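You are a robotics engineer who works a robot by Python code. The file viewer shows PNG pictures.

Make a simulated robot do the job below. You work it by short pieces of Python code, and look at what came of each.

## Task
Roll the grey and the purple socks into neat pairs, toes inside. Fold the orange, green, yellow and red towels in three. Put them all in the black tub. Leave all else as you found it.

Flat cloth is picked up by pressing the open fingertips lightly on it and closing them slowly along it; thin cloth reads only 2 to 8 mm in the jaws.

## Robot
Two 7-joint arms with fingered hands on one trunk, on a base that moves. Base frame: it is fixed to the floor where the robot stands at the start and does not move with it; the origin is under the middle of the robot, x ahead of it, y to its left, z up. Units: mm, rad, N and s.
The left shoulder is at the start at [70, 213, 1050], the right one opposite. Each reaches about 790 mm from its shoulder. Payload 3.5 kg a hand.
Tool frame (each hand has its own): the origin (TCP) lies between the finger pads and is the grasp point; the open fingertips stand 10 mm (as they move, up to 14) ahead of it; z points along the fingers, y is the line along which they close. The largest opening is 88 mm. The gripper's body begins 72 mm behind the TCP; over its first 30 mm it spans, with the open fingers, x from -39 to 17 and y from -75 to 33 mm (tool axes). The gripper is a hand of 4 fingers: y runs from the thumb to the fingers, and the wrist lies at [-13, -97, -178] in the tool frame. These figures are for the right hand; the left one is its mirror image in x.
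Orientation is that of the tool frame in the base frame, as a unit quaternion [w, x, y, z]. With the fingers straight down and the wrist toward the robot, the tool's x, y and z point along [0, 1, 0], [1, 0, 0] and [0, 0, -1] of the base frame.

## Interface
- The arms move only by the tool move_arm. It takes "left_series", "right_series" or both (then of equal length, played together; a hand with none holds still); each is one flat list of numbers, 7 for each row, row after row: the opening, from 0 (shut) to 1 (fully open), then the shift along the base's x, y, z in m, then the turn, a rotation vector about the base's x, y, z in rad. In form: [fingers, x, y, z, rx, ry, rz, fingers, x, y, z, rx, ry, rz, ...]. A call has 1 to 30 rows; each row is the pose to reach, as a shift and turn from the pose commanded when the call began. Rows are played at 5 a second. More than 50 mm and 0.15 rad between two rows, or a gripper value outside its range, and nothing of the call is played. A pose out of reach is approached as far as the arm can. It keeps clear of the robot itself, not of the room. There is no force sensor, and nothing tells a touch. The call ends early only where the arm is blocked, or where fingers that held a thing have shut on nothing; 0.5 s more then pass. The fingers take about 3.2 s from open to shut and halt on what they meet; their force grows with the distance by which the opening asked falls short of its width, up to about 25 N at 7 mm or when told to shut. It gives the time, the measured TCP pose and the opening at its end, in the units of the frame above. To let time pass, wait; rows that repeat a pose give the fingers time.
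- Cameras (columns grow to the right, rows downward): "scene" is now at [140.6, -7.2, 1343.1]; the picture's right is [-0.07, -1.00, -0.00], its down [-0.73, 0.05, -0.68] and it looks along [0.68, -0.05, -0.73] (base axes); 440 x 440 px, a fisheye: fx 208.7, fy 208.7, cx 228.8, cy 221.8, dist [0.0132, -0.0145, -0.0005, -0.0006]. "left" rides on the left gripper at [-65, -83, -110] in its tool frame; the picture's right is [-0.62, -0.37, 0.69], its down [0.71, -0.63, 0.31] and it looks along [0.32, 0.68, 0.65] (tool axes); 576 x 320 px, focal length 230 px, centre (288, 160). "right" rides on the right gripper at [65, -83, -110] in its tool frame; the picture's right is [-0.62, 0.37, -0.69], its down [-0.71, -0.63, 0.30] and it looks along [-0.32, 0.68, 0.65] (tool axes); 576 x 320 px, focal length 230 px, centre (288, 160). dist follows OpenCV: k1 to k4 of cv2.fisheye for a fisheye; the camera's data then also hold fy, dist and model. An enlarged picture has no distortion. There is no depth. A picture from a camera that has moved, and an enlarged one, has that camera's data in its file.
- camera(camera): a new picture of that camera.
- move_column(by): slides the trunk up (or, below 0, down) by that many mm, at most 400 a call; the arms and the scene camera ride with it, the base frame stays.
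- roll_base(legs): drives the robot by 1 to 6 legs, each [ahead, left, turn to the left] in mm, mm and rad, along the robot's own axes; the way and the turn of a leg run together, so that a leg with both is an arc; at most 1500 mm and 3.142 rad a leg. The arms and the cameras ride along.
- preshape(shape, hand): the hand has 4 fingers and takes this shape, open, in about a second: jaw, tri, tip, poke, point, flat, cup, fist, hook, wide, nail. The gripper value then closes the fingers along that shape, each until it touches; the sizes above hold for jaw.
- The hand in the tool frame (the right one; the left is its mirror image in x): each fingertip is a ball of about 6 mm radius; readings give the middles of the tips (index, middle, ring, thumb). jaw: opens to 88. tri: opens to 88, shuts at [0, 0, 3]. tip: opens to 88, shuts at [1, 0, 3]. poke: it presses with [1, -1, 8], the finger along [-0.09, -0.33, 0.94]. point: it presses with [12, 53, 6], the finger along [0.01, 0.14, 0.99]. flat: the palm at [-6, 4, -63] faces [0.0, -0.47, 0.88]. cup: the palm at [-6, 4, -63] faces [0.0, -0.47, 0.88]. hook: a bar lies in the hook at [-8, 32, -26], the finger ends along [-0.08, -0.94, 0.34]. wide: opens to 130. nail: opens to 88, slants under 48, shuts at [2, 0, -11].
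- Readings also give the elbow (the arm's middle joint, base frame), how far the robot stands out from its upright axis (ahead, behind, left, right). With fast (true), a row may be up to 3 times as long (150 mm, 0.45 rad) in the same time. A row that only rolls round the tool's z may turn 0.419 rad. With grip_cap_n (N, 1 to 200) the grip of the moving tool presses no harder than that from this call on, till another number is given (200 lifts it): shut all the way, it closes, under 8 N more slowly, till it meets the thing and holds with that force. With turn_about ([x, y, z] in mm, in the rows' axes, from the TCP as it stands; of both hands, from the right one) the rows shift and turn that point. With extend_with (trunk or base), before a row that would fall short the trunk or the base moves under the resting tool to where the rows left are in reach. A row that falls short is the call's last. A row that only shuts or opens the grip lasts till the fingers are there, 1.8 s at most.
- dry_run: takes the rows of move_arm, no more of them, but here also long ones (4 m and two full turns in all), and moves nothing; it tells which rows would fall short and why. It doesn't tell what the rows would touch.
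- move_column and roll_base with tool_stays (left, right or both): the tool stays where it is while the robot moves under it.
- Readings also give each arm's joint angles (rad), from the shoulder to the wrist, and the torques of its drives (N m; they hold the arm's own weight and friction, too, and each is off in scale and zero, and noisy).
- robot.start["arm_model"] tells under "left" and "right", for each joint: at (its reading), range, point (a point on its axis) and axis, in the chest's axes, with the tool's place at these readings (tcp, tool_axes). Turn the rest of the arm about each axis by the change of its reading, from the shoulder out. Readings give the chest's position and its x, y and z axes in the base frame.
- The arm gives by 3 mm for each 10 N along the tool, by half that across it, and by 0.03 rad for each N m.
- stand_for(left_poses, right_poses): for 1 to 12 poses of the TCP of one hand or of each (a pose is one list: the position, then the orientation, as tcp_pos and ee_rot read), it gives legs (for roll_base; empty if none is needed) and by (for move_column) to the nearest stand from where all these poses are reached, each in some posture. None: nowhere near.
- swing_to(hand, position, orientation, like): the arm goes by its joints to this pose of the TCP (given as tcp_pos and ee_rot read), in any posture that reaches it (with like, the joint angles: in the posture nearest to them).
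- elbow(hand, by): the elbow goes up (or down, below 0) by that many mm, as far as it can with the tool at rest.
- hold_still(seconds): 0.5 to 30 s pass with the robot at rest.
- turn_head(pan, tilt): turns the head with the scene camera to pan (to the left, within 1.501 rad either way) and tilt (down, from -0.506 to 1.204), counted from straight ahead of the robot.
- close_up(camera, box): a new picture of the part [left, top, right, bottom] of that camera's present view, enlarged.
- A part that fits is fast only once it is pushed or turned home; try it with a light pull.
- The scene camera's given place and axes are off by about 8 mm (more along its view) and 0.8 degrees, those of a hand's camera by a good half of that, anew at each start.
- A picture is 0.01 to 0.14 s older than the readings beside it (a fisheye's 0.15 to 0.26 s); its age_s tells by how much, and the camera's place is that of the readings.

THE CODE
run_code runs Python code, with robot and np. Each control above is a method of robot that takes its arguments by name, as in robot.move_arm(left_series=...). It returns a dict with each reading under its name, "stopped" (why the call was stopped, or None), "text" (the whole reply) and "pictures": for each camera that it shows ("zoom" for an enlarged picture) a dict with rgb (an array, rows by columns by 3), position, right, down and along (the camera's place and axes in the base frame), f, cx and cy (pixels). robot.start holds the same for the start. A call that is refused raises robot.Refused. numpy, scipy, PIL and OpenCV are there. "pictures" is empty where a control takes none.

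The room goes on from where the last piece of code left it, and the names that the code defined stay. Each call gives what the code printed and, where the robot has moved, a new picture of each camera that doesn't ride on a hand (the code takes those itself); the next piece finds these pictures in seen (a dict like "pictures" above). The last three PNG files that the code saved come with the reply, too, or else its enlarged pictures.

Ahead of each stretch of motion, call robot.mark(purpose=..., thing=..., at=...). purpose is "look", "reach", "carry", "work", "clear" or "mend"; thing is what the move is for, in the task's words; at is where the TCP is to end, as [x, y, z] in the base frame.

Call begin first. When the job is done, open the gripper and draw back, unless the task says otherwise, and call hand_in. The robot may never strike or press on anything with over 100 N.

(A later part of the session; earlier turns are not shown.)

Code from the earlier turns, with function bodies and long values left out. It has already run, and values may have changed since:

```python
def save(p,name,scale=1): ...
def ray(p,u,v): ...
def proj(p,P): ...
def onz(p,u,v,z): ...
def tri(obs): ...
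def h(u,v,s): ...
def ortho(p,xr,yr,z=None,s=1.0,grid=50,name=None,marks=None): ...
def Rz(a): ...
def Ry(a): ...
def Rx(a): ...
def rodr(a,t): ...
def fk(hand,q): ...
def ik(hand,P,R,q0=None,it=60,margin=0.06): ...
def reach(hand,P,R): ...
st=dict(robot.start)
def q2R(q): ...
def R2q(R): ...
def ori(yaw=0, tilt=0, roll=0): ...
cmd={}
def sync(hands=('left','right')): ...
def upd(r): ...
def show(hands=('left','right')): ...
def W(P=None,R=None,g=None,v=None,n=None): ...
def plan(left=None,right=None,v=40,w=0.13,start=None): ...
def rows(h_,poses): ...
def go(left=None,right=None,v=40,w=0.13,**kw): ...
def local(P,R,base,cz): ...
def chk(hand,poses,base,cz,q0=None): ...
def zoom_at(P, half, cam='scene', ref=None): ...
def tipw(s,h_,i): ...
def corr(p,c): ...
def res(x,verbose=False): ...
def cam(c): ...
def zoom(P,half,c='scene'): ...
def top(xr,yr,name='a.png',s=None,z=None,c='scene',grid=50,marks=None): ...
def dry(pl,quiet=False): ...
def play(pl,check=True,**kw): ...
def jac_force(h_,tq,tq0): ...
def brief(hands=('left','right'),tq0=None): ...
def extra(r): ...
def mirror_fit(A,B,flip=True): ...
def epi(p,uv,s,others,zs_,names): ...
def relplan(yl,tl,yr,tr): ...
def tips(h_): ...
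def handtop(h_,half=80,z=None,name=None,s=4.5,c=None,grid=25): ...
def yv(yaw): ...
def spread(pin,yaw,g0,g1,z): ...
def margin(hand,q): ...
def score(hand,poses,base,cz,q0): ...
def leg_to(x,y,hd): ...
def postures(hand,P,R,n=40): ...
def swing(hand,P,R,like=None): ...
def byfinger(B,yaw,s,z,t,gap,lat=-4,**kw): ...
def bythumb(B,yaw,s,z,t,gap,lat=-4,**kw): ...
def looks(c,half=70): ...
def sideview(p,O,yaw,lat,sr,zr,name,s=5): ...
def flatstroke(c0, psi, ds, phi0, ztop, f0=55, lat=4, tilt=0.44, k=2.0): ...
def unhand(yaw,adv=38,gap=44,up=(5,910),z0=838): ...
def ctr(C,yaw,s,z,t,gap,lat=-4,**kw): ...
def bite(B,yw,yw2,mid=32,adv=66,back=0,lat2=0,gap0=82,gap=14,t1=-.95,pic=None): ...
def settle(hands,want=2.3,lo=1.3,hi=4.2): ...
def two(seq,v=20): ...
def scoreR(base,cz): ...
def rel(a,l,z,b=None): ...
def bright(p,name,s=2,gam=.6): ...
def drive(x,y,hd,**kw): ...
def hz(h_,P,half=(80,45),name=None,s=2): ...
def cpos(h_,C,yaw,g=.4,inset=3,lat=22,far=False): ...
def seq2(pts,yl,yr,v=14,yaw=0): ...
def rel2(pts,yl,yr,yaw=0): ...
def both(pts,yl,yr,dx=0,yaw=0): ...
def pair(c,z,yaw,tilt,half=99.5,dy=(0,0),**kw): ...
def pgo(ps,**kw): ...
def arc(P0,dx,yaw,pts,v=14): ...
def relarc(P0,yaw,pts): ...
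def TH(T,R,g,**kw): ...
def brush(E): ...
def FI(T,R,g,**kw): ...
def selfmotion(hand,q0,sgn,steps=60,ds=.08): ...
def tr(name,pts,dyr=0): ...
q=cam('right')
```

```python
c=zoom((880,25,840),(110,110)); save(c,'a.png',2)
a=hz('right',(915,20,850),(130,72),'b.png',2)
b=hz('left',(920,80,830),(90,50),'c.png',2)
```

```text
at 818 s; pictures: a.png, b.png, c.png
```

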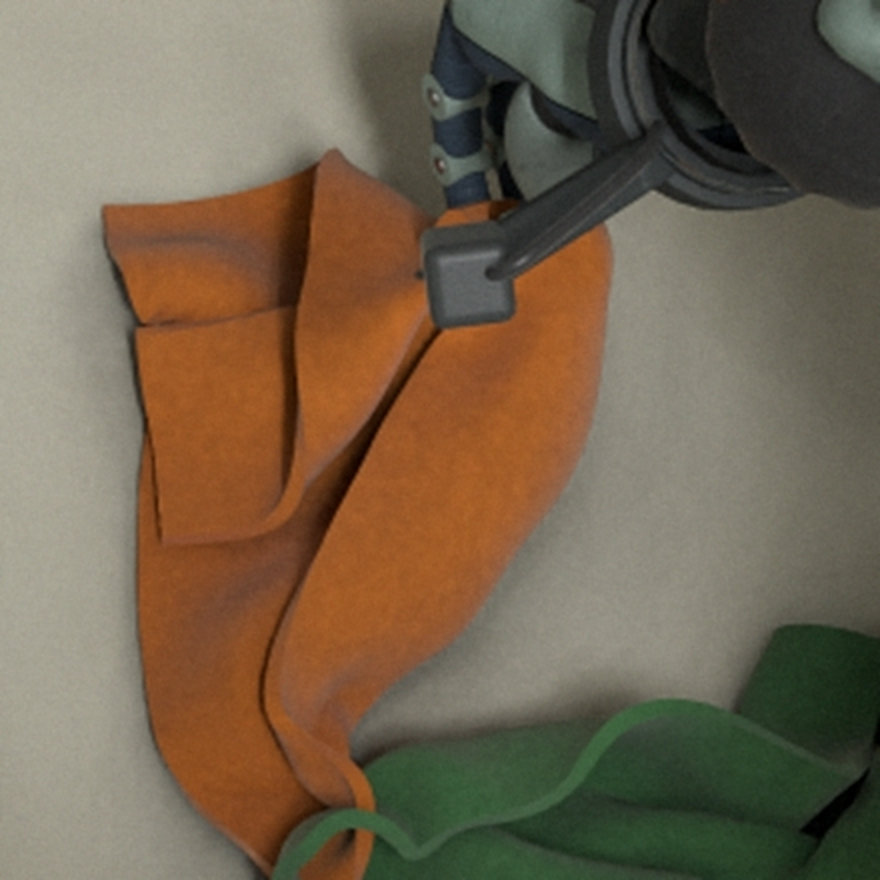

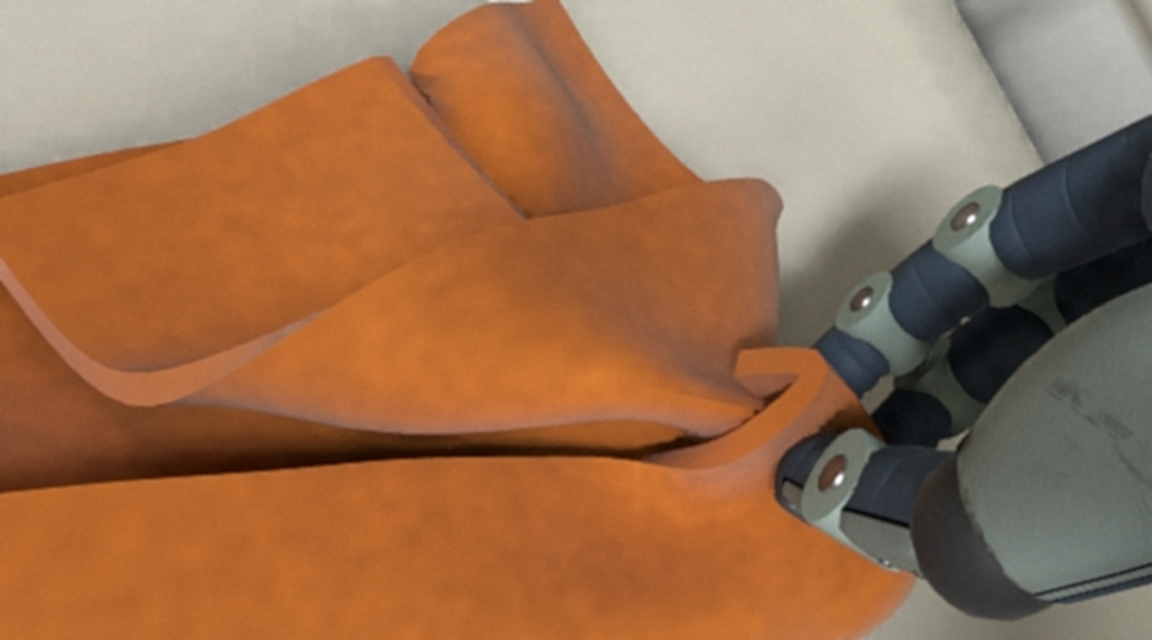

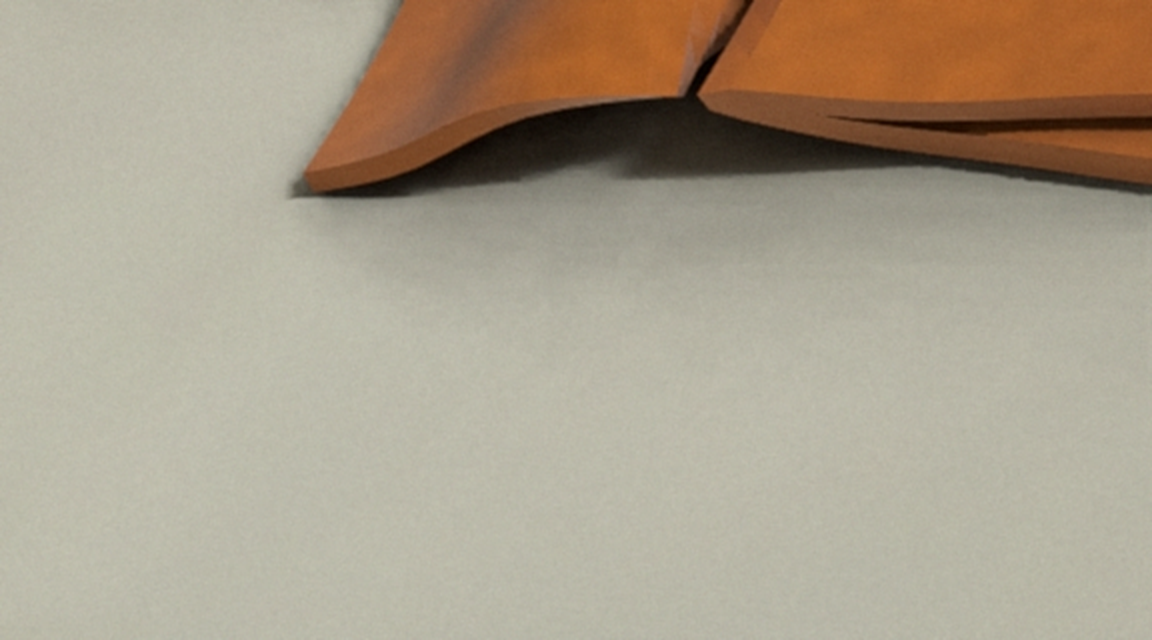

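```python
print('D',onz(b,305/2,178/2,823).round(1),onz(c,104/2,207/2,823).round(1))
print('crease',tri([(b,690/2,95/2),(c,140/2,324/2)]),'C',tri([(c,161/2,542/2),(cam('right'),131/1.5,212/1.5)]))
def parts(h_,P,R):
    s=-1 if h_=='left' else 1
    pts=[((65,-83,-110),22),((30,-83,-130),15),((-13,-97,-178),55),((-10,-25,-90),38),((-10,-60,-130),42),((-9,25,-60),26),((-9,12,-15),22),((0,-35,-45),20)]
    return [(np.array(P,float)+R@np.array([s*p[0],p[1],p[2]]),r_) for p,r_ in pts]
def clear(PL,RL,PR,RR):
    return min((round(float(np.linalg.norm(a_-b_)-r1-r2)),i,j) for i,(a_,r1) in enumerate(parts('left',PL,RL)) for j,(b_,r2) in enumerate(parts('right',PR,RR)))
for yl in (0,-.2,-.4):
    for yr in (.3,.6,.9): print(yl,yr,clear((947,68,830),ori(yl,0),(915,-25,885),ori(yr,0)))
```

```text
D [973.7  87.7 823. ] [970.7  88.4 823. ]
crease (array([923.3,  79.7, 831.9]), [0.9, 0.9]) C (array([859.5,  75.5, 817.4]), [0.2, 0.2])
0 0.3 (0, 2, 0)
0 0.6 (11, 0, 3)
0 0.9 (17, 0, 3)
-0.2 0.3 (19, 2, 0)
-0.2 0.6 (30, 0, 3)
-0.2 0.9 (34, 3, 5)
-0.4 0.3 (24, 0, 0)
-0.4 0.6 (44, 0, 0)
-0.4 0.9 (38, 3, 5)
at 818 s; pictures: none, as the robot has not moved
```

```python
robot.mark(purpose='reach',thing='far corner of the orange towel',at=[950,70,830])
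go(left=[W((935,170,915),ori(-.25,0),.33),W((950,76,865),ori(-.25,0),.33,v=25)],right=[W((913,-22,885),ori(.55,0)),W((912,-28,885),ori(.65,0))]); brief()
handtop('left',60,z=824,name='a.png',s=6.5); hz('left',(950,70,828),(90,50),'b.png',1.6);
```

```text
DRY: left hand would fall short: row 8, 9 (row 8: joint 2 at its end (1 is at the shoulder); short by 5.0 mm and 0.0 rad; the last pose is in reach with the trunk moved by -50.0 mm; with extend_with the robot looks for a place from which the rows are in reach)
Traceback (most recent call last):
  File "code260", line 2, in <module>
    go(left=[W((935,170,915),ori(-.25,0),.33),W((950,76,865),ori(-.25,0),.33,v=25)],right=[W((913,-22,885),ori(.55,0)),W((912,-28,885),ori(.65,0))]); brief()
    ~~^^^^^^^^^^^^^^^^^^^^^^^^^^^^^^^^^^^^^^^^^^^^^^^^^^^^^^^^^^^^^^^^^^^^^^^^^^^^^^^^^^^^^^^^^^^^^^^^^^^^^^^^^^^^^^^^^^^^^^^^^^^^^^^^^^^^^^^^^^^^^^
  File "code7", line 60, in go
    def go(left=None,right=None,v=40,w=0.13,**kw): return play(plan(left,right,v,w),**kw)
                                                          ~~~~^^^^^^^^^^^^^^^^^^^^^^^^^^^
  File "code14", line 13, in play
    if check and not dry(pl,True): raise RuntimeError('would fall short')
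                                   ^^^^^^^^^^^^^^^^^^^^^^^^^^^^^^^^^^^^^^
RuntimeError: would fall short
at 818 s; pictures: scene
```

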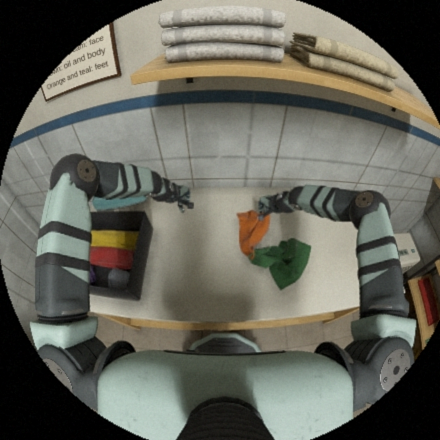

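```python
drive(279,35,0.0,tool_stays='right'); print(cmd['left'][0],cmd['right'][0])
L=[W((940,135,910),ori(-.25,0),.33),W((950,76,865),ori(-.25,0),.33,v=25)]; R=[W((913,-22,885),ori(.55,0)),W((912,-28,885),ori(.65,0))]
print(dry(plan(L+[W((950,76,829))],R)))
go(L,R); brief()
handtop('left',60,z=824,name='a.png',s=6.5); hz('left',(950,70,828),(90,50),'b.png',1.6);
```

```text
base [282.1, 36.5, 0.0]
[910.5 188.3 949.8] [915.2 -12.8 885.4]
DRY: every row is in reach
True
left cmd z 865.0 err [0.  0.1 0.4] w 30.4 tips z [3.4 3.4 0.1 2.7] y [ 20.9  21.   20.7 -21. ] 
right cmd z 885.0 err [-0.6 -1.   0.3] w 8.7 tips z [3.1 2.5 0.2 1.3] y [ 9.5  7.9  5.  -4.9]
at 823 s; pictures: scene, a.png, b.png
```

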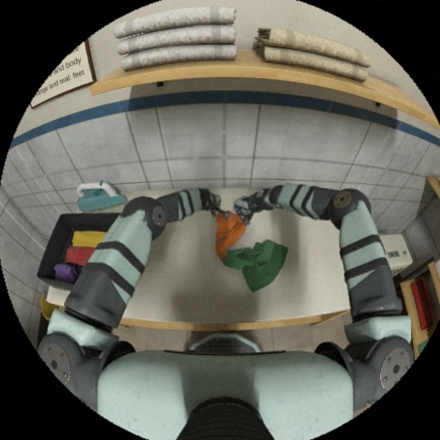

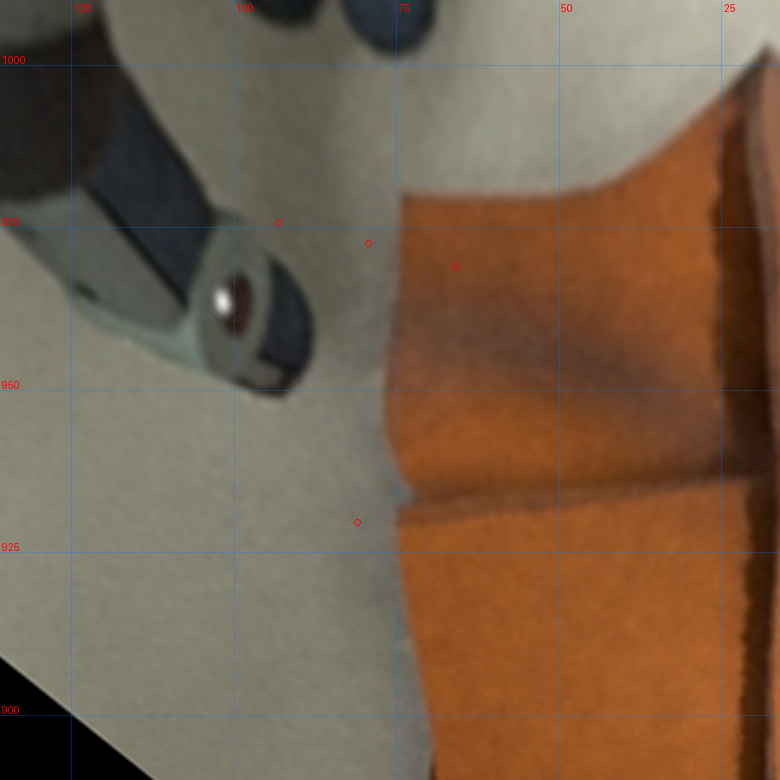

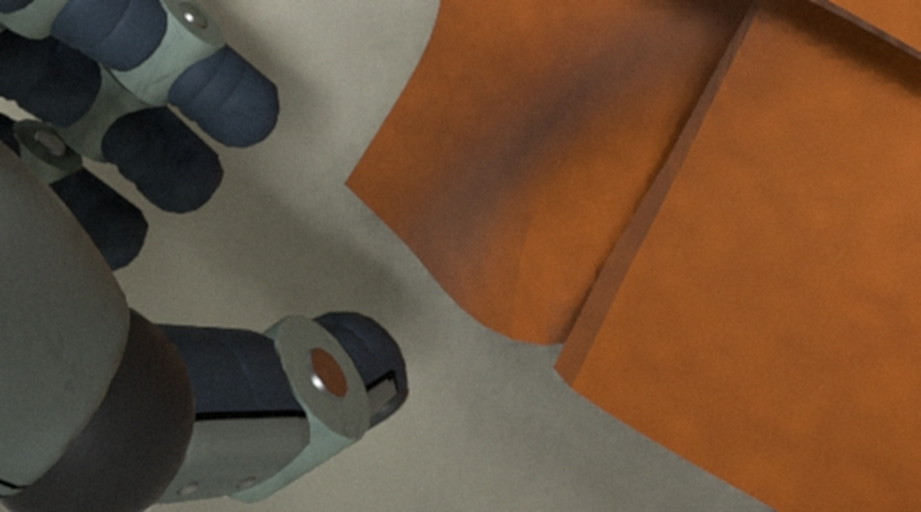

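```python
print(clear((958,55,830),ori(-.15,0),cmd['right'][0],cmd['right'][1]))
go(left=[W((958,56,848),ori(-.15,0),.32,v=15),W((958,56,829),v=7)]); brief(['left']); settle(['left'],want=2.5,lo=1.5,hi=5)
hz('left',cmd['left'][0],(90,50),'a.png',1.4)
go(left=[W(g=0,n=7)],grip_cap_n=12); brief()
hz('left',cmd['left'][0],(90,50),'b.png',1.6);
```

```text
(12, 0, 3)
DRY: left hand would fall short: row 5 (row 5: the arm is stretched; short by 6.0 mm and 0.0 rad; the last pose is in reach with the trunk moved by -150.0 mm; with extend_with the robot looks for a place from which the rows are in reach)
Traceback (most recent call last):
  File "code262", line 2, in <module>
    go(left=[W((958,56,848),ori(-.15,0),.32,v=15),W((958,56,829),v=7)]); brief(['left']); settle(['left'],want=2.5,lo=1.5,hi=5)
    ~~^^^^^^^^^^^^^^^^^^^^^^^^^^^^^^^^^^^^^^^^^^^^^^^^^^^^^^^^^^^^^^^^^
  File "code7", line 60, in go
    def go(left=None,right=None,v=40,w=0.13,**kw): return play(plan(left,right,v,w),**kw)
                                                          ~~~~^^^^^^^^^^^^^^^^^^^^^^^^^^^
  File "code14", line 13, in play
    if check and not dry(pl,True): raise RuntimeError('would fall short')
                                   ^^^^^^^^^^^^^^^^^^^^^^^^^^^^^^^^^^^^^^
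RuntimeError: would fall short
at 823 s; pictures: scene
```

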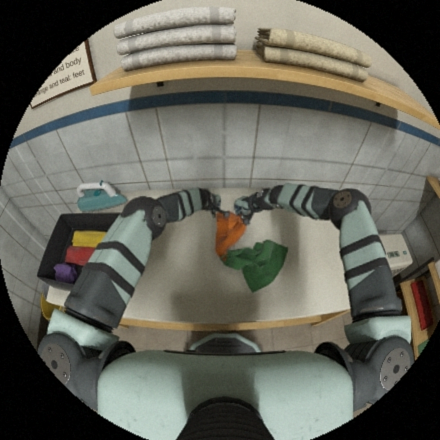

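```python
r=upd(robot.move_column(by=-70,tool_stays='both')); print(extra(r),r['stopped'],st['chest position']); sync()
print(cmd['left'][0],cmd['right'][0],clear((958,55,830),ori(-.28,0),cmd['right'][0],cmd['right'][1]))
go(left=[W((957,55,848),ori(-.28,0),.32,v=15),W((957,55,829),v=7)]); brief(['left']); settle(['left'],want=2.5,lo=1.5,hi=5)
hz('left',cmd['left'][0],(90,50),'a.png',1.4);
```

```text
[] None [284.7, 37.2, 1191.6]
[949.6  76.  865.9] [912.  -29.4 886. ] (26, 0, 3)
left cmd z 829.0 err [ 0.8 -1.   4.8] w 29.2 tips z [2.5 2.9 0.1 2.6] y [ 18.8  18.9  20.7 -22. ]
at 826 s; pictures: scene, a.png
```

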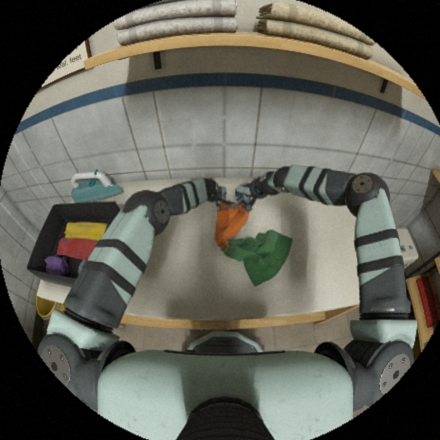

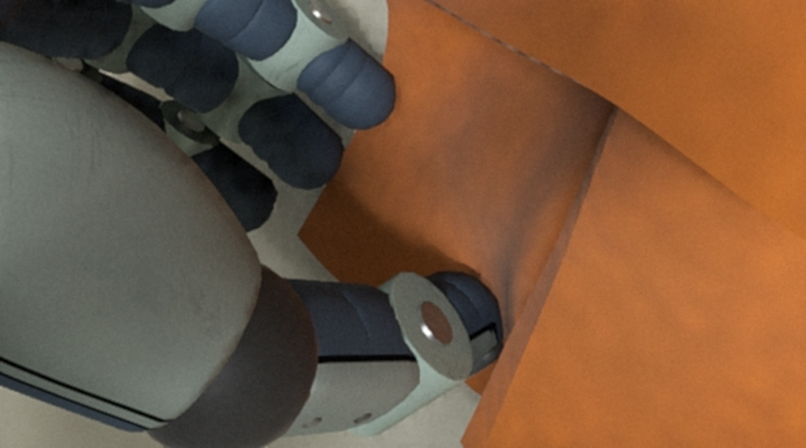

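```python
go(left=[W((956.5,55,830),ori(-.28,-.12),n=2),W(g=0,n=7)],grip_cap_n=12); brief()
hz('left',cmd['left'][0],(90,50),'b.png',1.6);
```

```text
left cmd z 830.0 err [ 3.7 -1.2  3.2] w 3.0 tips z [ 2.1  2.6 -0.1  0.5] y [ 4.4  5.8  4.  -1. ] 
right cmd z 886.0 err [-0.2  0.2 -0.4] w 8.7 tips z [3.1 2.5 0.2 1.3] y [ 9.5  7.9  5.  -4.9]
at 829 s; pictures: scene, b.png
```

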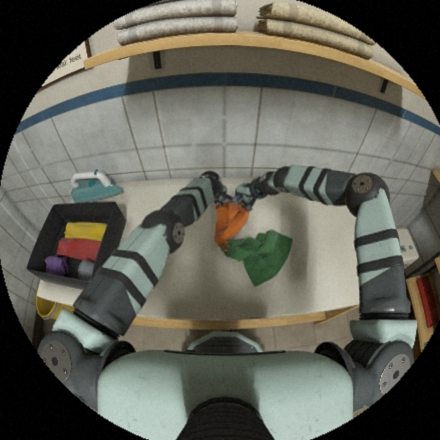

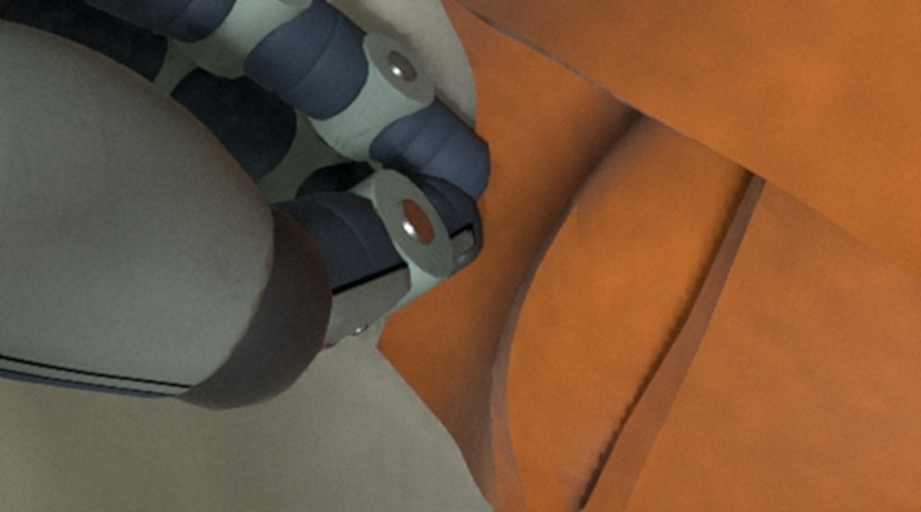

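```python
print(st['left_elbow'],np.round(st['left_joint angles'],2))
robot.mark(purpose='mend',thing='far corner of the orange towel',at=[942,58,832])
go(left=[W((955,56,850),ori(-.28,-.03),.15,v=12),W((942,59,860),ori(-.28,0),.4,n=3)]); brief(['left'])
print(st['left_elbow'],np.round(st['left_joint angles'],2))
handtop('left',60,z=828,name='a.png',s=6.5); hz('left',(940,58,828),(90,50),'b.png',1.6);
```

```text
[626.0, 162.9, 1130.8] [ 1.45 -0.27  0.3   0.35  0.31 -0.52 -0.37]
left cmd z 860.0 err [-0.2 -0.4 -0.5] w 32.1 tips z [ 2.6  3.1 -0.6  2.2] y [ 22.6  23.   24.2 -23.1] 
[643.1, 213.0, 1212.2] [ 1.73 -0.08  0.59  0.98  0.39 -0.07 -0.46]
at 831 s; pictures: scene, a.png, b.png
```

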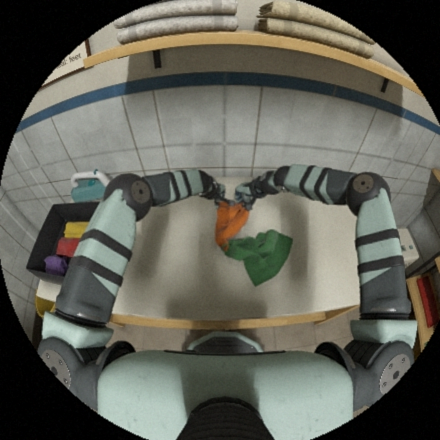

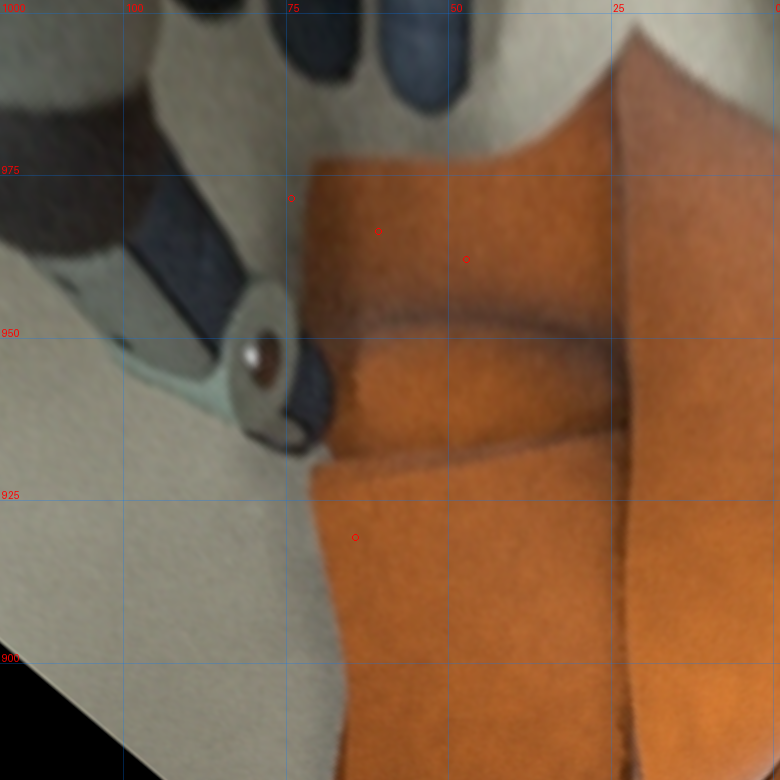

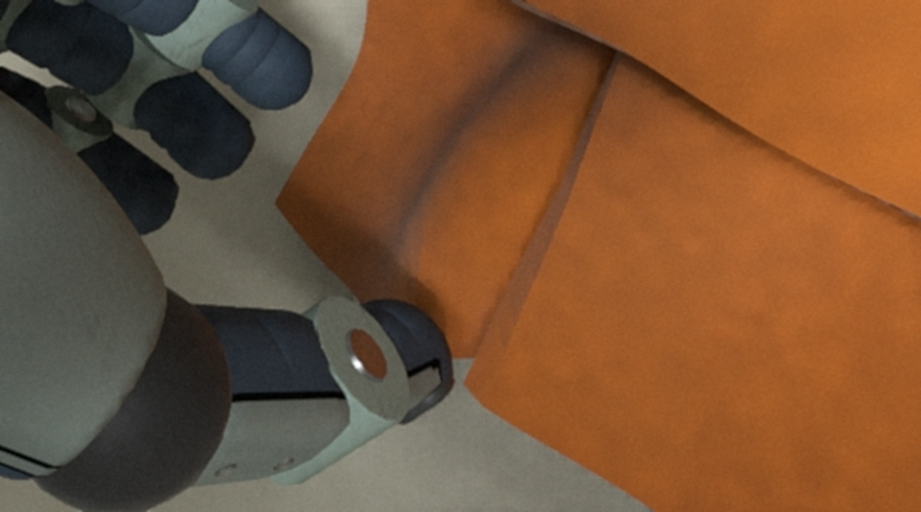

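```python
go(left=[W((959,53,845),ori(-.25,.02),.08,v=12),W((959,53,830),v=8)]); brief(['left'])
go(left=[W((952,95,830),ori(-.15,.02),v=12),W((940,135,830),ori(-.05,.02),v=12)]); brief()
top((740,1040),(-80,220),'a.png',z=826,grid=25)
q=cam('left'); save(q,'b.png',1.5); q=cam('right'); save(q,'c.png',1.5)
```

```text
left cmd z 830.0 err [ 1.4 -0.6  3.9] w 9.8 tips z [ 2.1  2.8 -0.2  2.3] y [  8.9   9.1   8.4 -10.9] 
left cmd z 830.0 err [ 0.7 -2.3  3.4] w 5.5 tips z [2.7 3.6 0.7 1.7] y [ 6.3  7.8  3.  -6.9] 
right cmd z 886.0 err [-0.5  0.4 -0.5] w 8.1 tips z [3.  2.5 0.2 1.3] y [ 9.4  7.9  5.  -4.9]
at 835 s; pictures: scene, a.png, b.png, c.png
```

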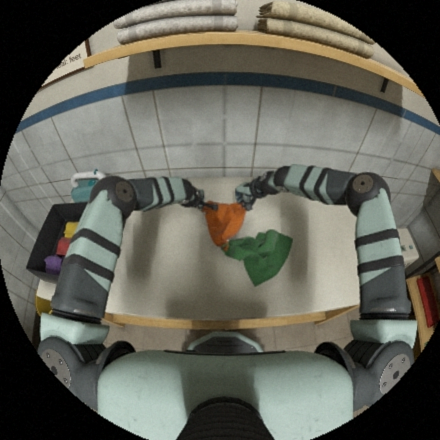

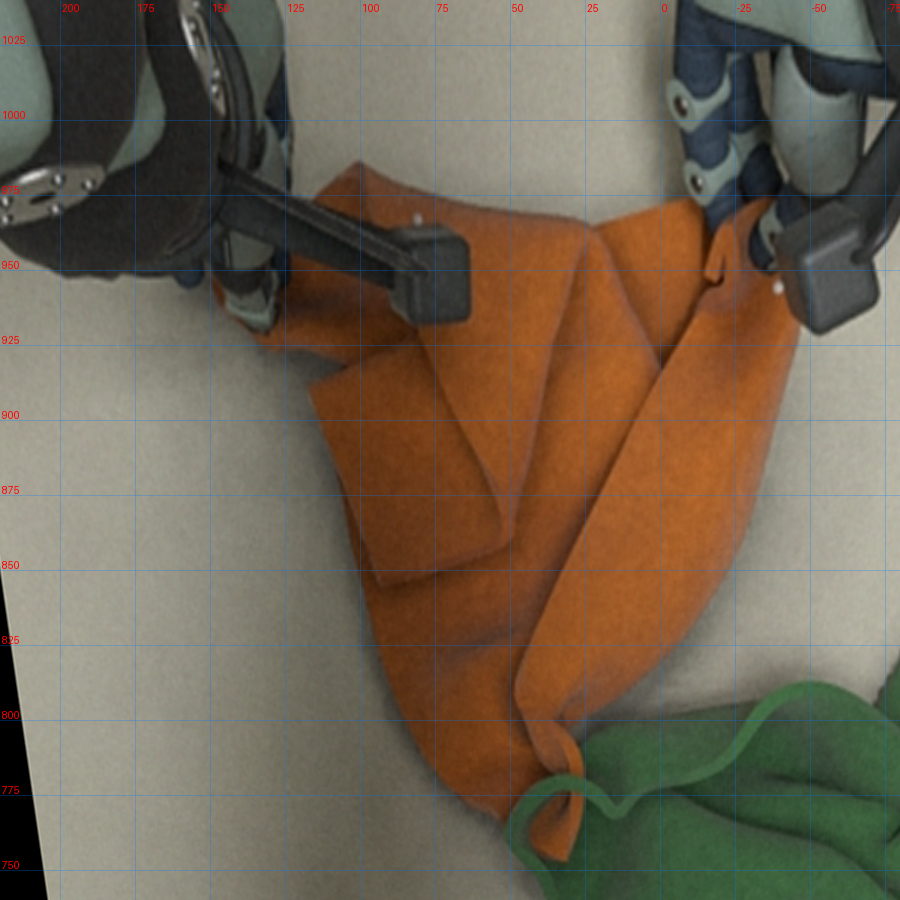

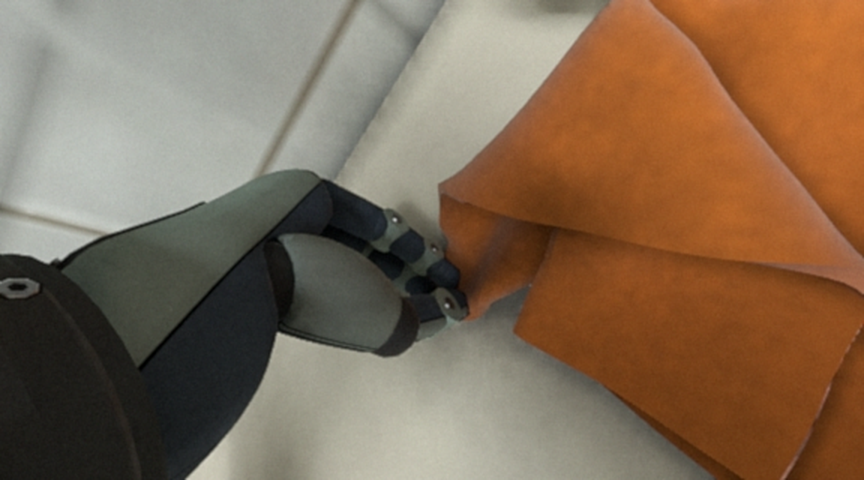

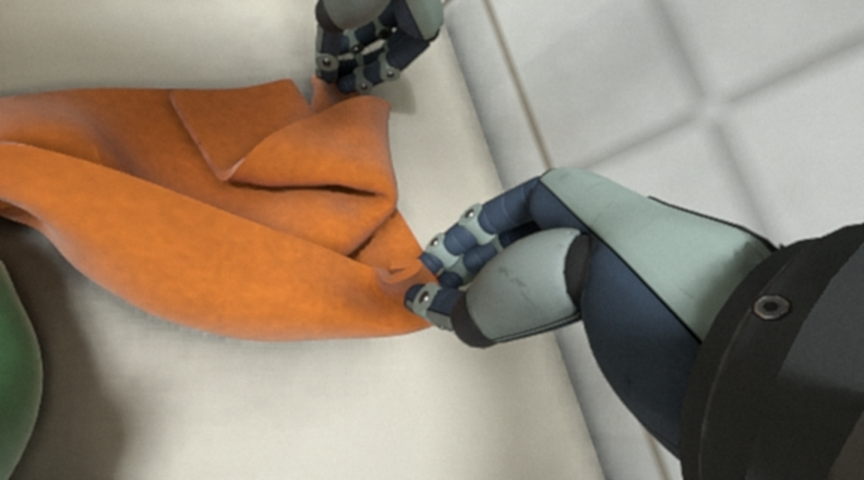

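```python
go(left=[W((942,170,830),ori(0,.02),v=12),W((945,200,830),ori(0,.02),v=12)],right=[W((918,-24,880),ori(.65,0)),W((925,-18,875),ori(.65,0))]); brief()
top((740,1040),(-60,240),'a.png',z=826,grid=25)
q=cam('left'); save(q,'b.png',1.5); q=cam('right'); save(q,'c.png',1.5)
```

```text
left cmd z 830.0 err [ 0.7 -3.1  3.6] w 6.0 tips z [2.7 3.6 0.7 2.1] y [ 6.3  7.8  3.  -8.2] 
right cmd z 875.0 err [-0.6  0.8  0. ] w 5.5 tips z [ 3.   2.  -0.6  1. ] y [ 9.4  6.8  3.5 -4.1]
at 837 s; pictures: scene, a.png, b.png, c.png
```

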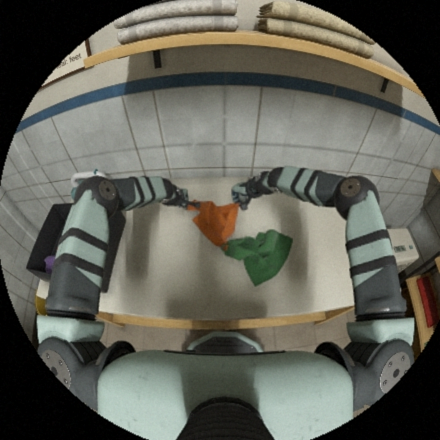

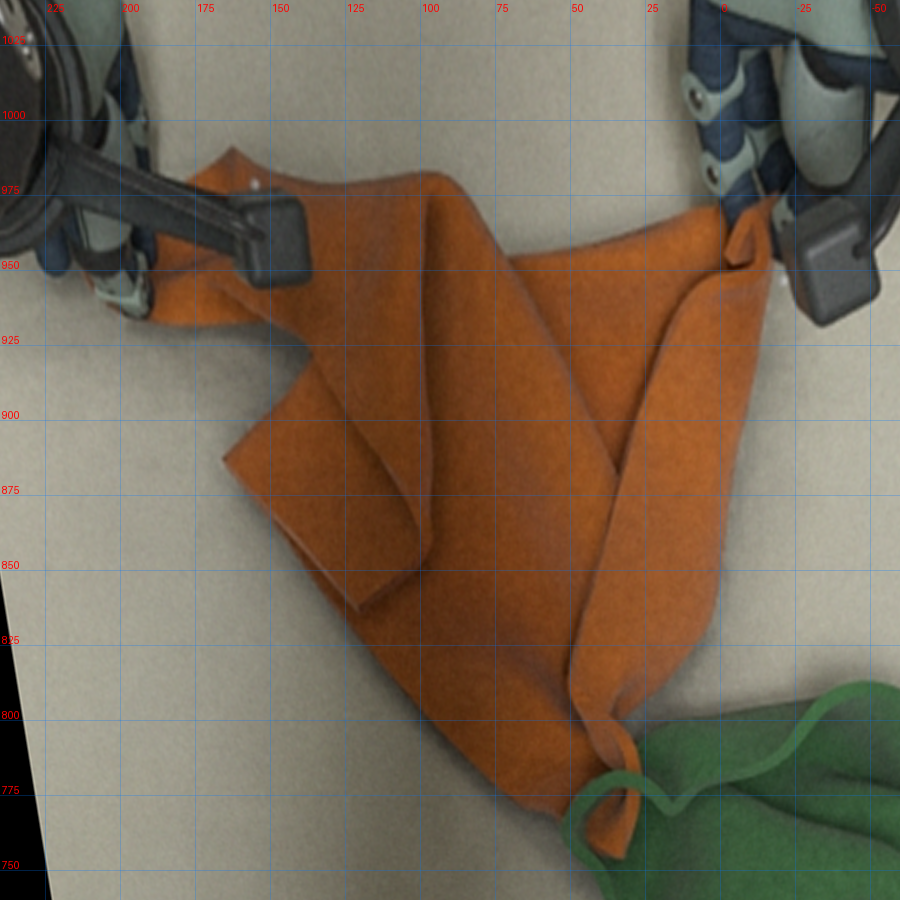

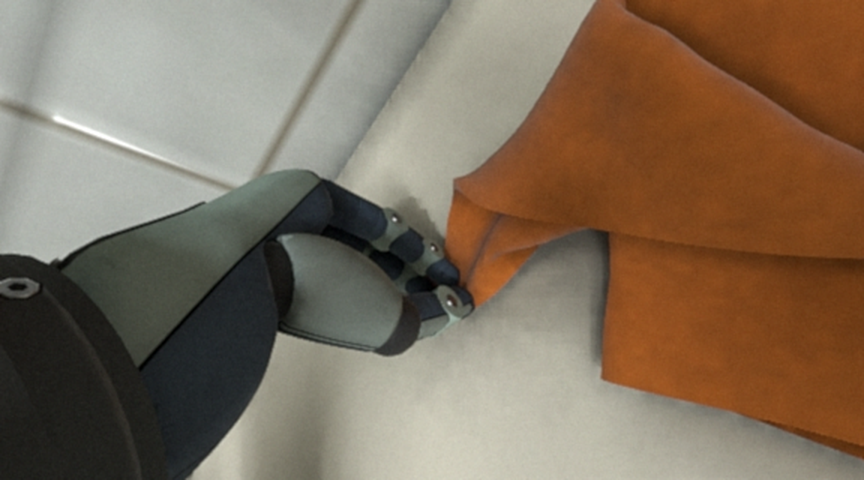

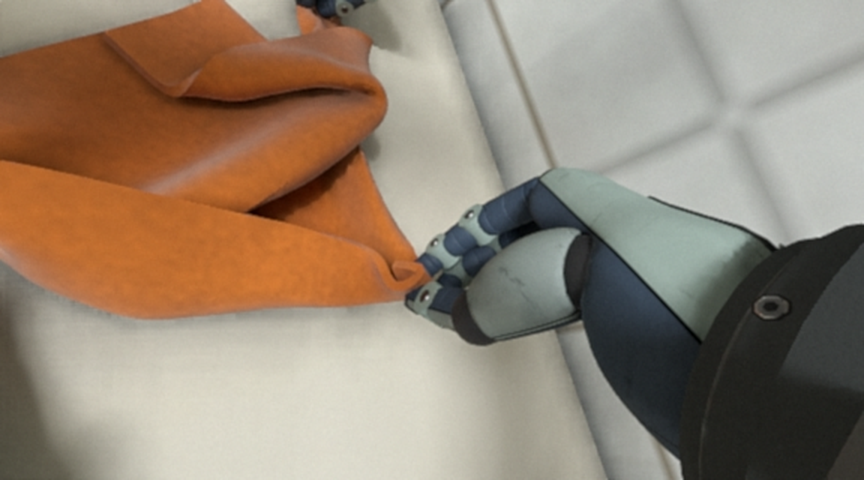

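```python
go(left=[W((945,199,845),v=10),W((945,196,860),ori(-.2,0),.33,n=3)],right=[W((925,-14,875)),W((925,-8,875))]); brief()
handtop('left',60,z=824,name='a.png',s=6.5); hz('left',(950,190,826),(90,50),'b.png',1.6);
```

```text
left cmd z 860.0 err [ 0.3 -0.1 -0.8] w 30.8 tips z [ 3.1  3.4 -0.1  1.6] y [ 19.5  19.8  21.3 -21. ] 
right cmd z 875.0 err [-0.8  0.3 -0.8] w 1.8 tips z [3.5 2.8 0.  1. ] y [ 8.1  3.5  2.3 -5.1]
at 839 s; pictures: scene, a.png, b.png
```

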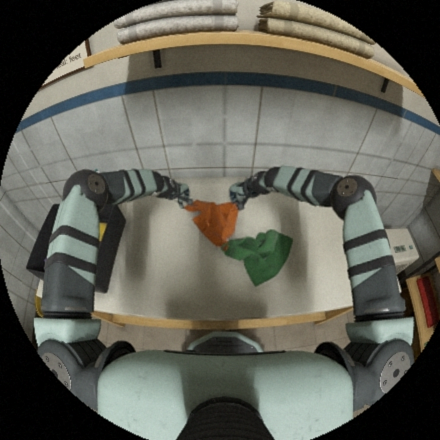

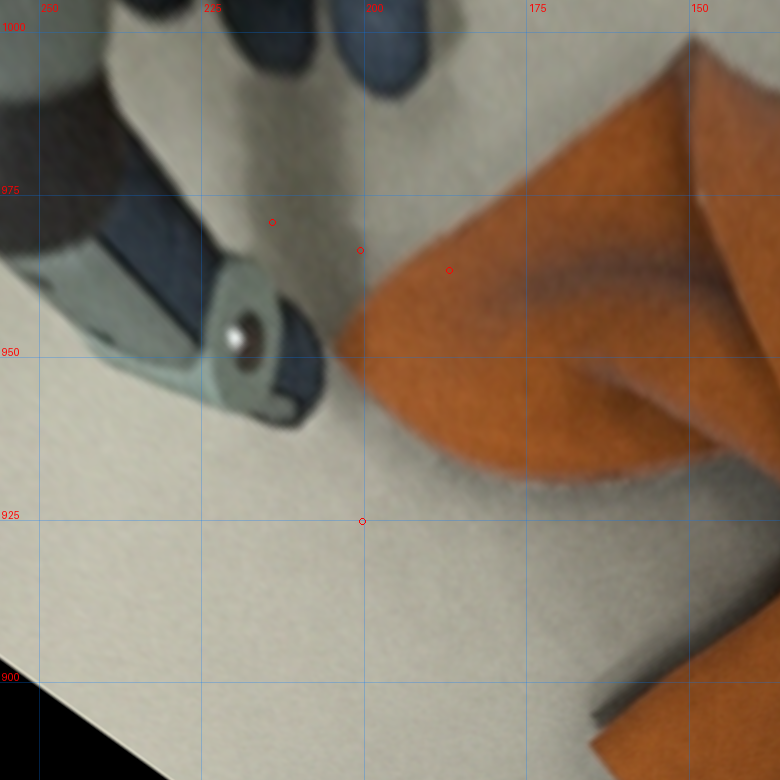

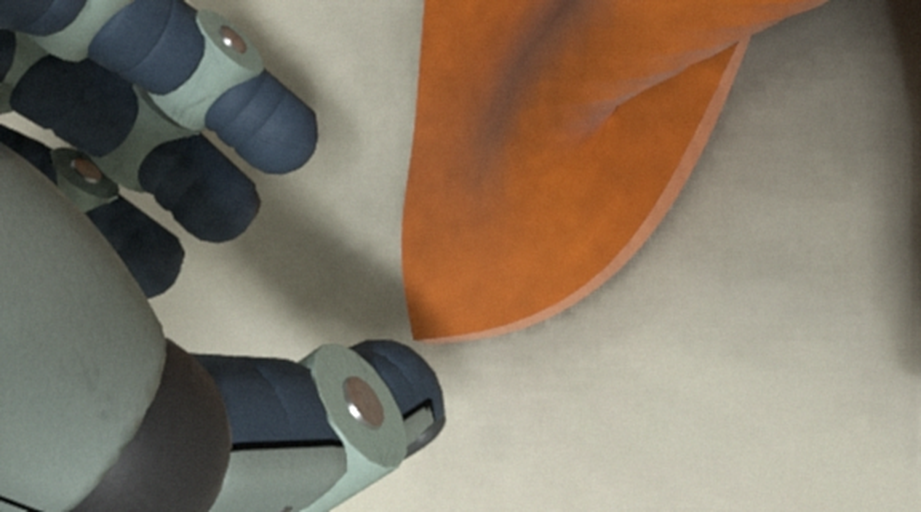

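```python
q=cam('right'); save(q,'c.png',1.6); hz('right',cmd['right'][0],(70,40),'b.png',1.5)
top((740,1040),(-60,240),'a.png',z=828,grid=25);
```

```text
at 839 s; pictures: c.png, b.png, a.png
```

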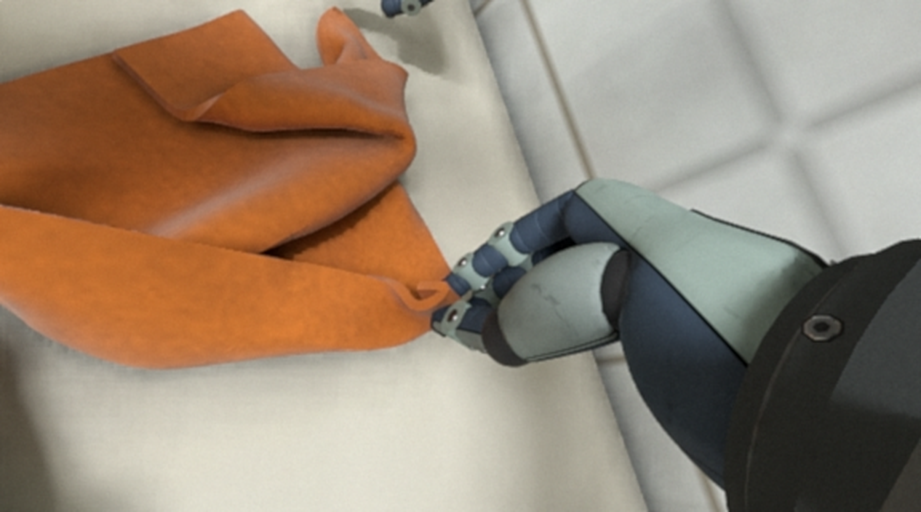

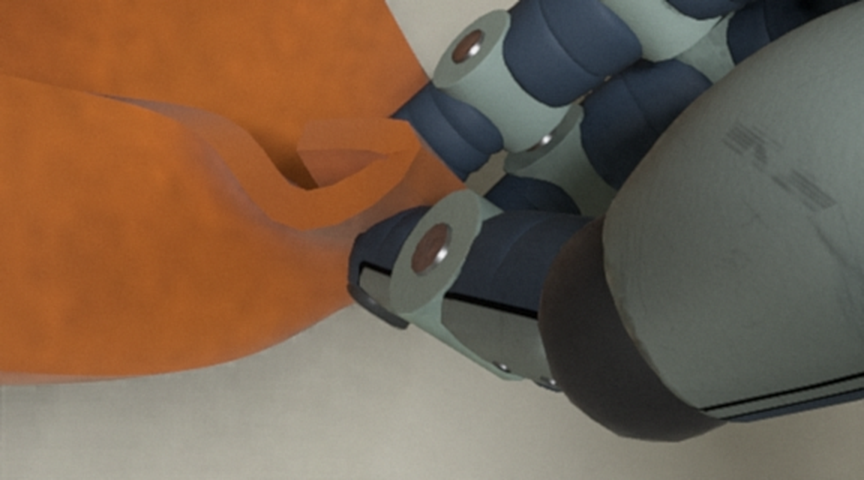

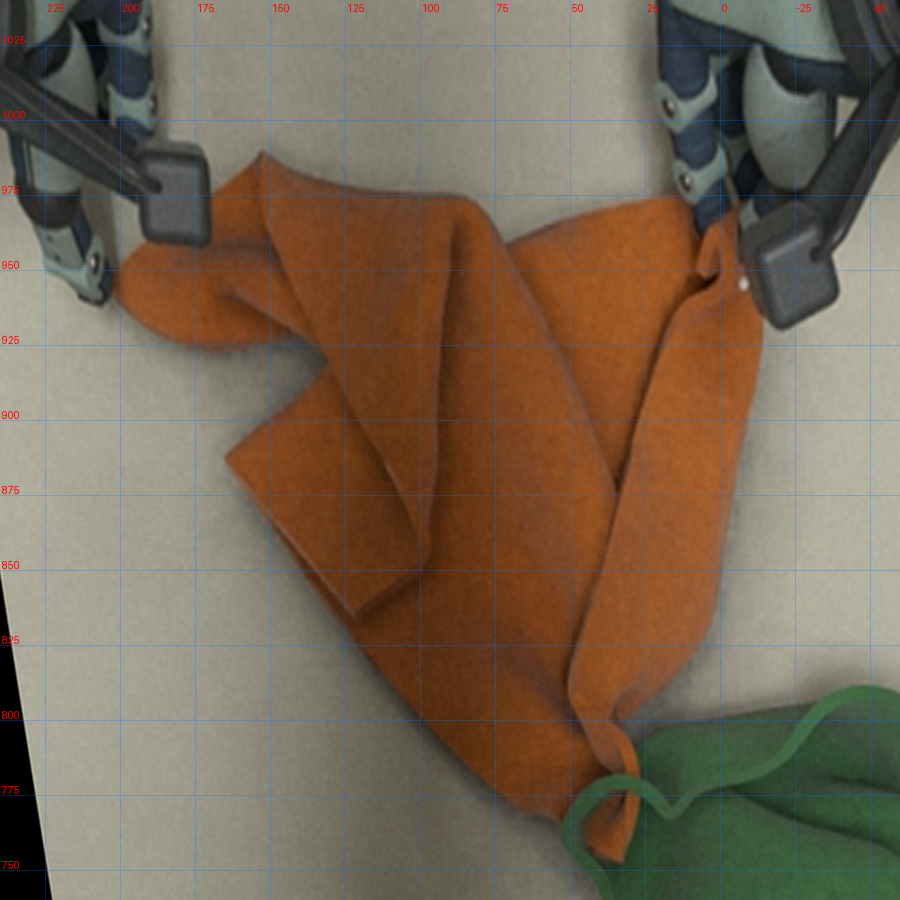

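```python
robot.mark(purpose='reach',thing='far corner of the orange towel',at=[950,174,829])
go(left=[W((950,173,848),ori(0,0),.5,n=3),W((950,173,828.5),v=7)]); brief(['left'])
hz('left',cmd['left'][0],(90,50),'a.png',1.4)
go(left=[W(g=0,n=9)],grip_cap_n=12); brief()
hz('left',cmd['left'][0],(90,50),'b.png',1.6);
```

```text
left cmd z 828.5 err [ 1.4 -0.7  2.8] w 43.6 tips z [2.6 3.3 0.  1.9] y [ 27.6  27.6  28.2 -28. ] 
left cmd z 828.5 err [ 2.  -1.1  2.5] w 11.8 tips z [ 3.4  2.8 -0.3  0.7] y [10.9 11.7  8.5 -3.7] 
right cmd z 875.0 err [-1.3 -0.1 -0.5] w 1.8 tips z [3.5 2.8 0.  1. ] y [ 8.1  3.5  2.3 -5.1]
at 843 s; pictures: scene, a.png, b.png
```

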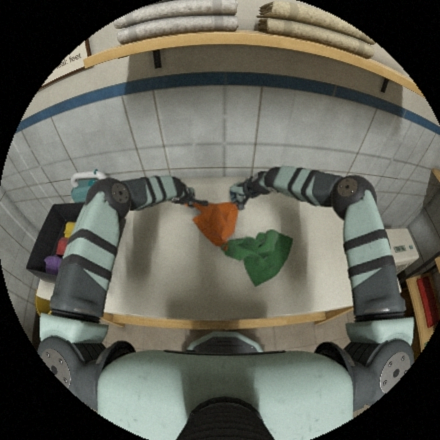

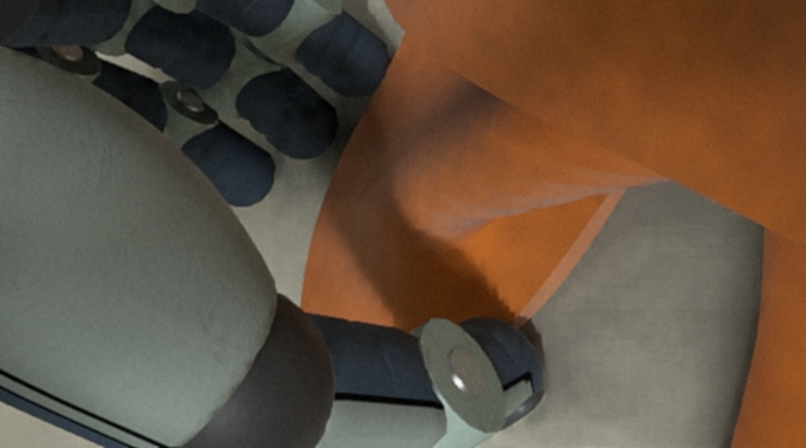

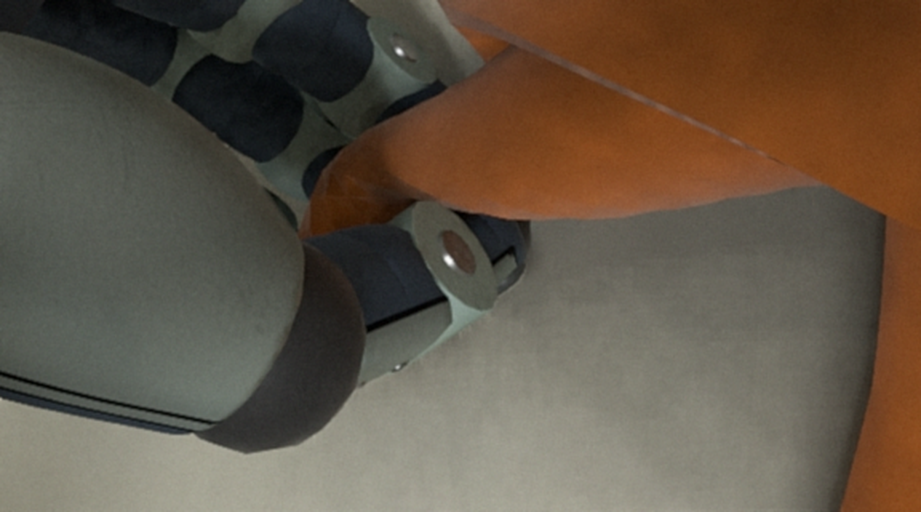

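```python
robot.mark(purpose='work',thing='hang out the orange towel',at=[830,232,1035])
L=[W((945,182,875),ori(-.05,0),v=20),W((910,205,955),ori(-.15,.1),v=25),W((865,222,1010),ori(-.2,.2),v=25),W((830,232,1038),ori(-.2,.25),v=22)]
R=[W((930,0,890),ori(.65,0),v=20),W((905,18,955),ori(.65,.1),v=25),W((862,32,1010),ori(.65,.2),v=25),W((828,42,1035),ori(.65,.25),v=22)]
go(L,R); brief()
c=zoom((820,130,930),(190,190)); save(c,'a.png',2)
q=cam('left'); save(q,'b.png',1.4); q=cam('right'); save(q,'c.png',1.4)
```

```text
left cmd z 1038.0 err [-0.9  0.1 -0.6] w 7.3 tips z [2.6 3.  1.1 0.5] y [10.8 10.2  4.5 -3.9] 
right cmd z 1035.0 err [-1.4  0.3 -0.6] w 1.8 tips z [3.9 3.4 0.  1.1] y [ 9.4  4.3  2.3 -4.2]
at 848 s; pictures: scene, a.png, b.png, c.png
```

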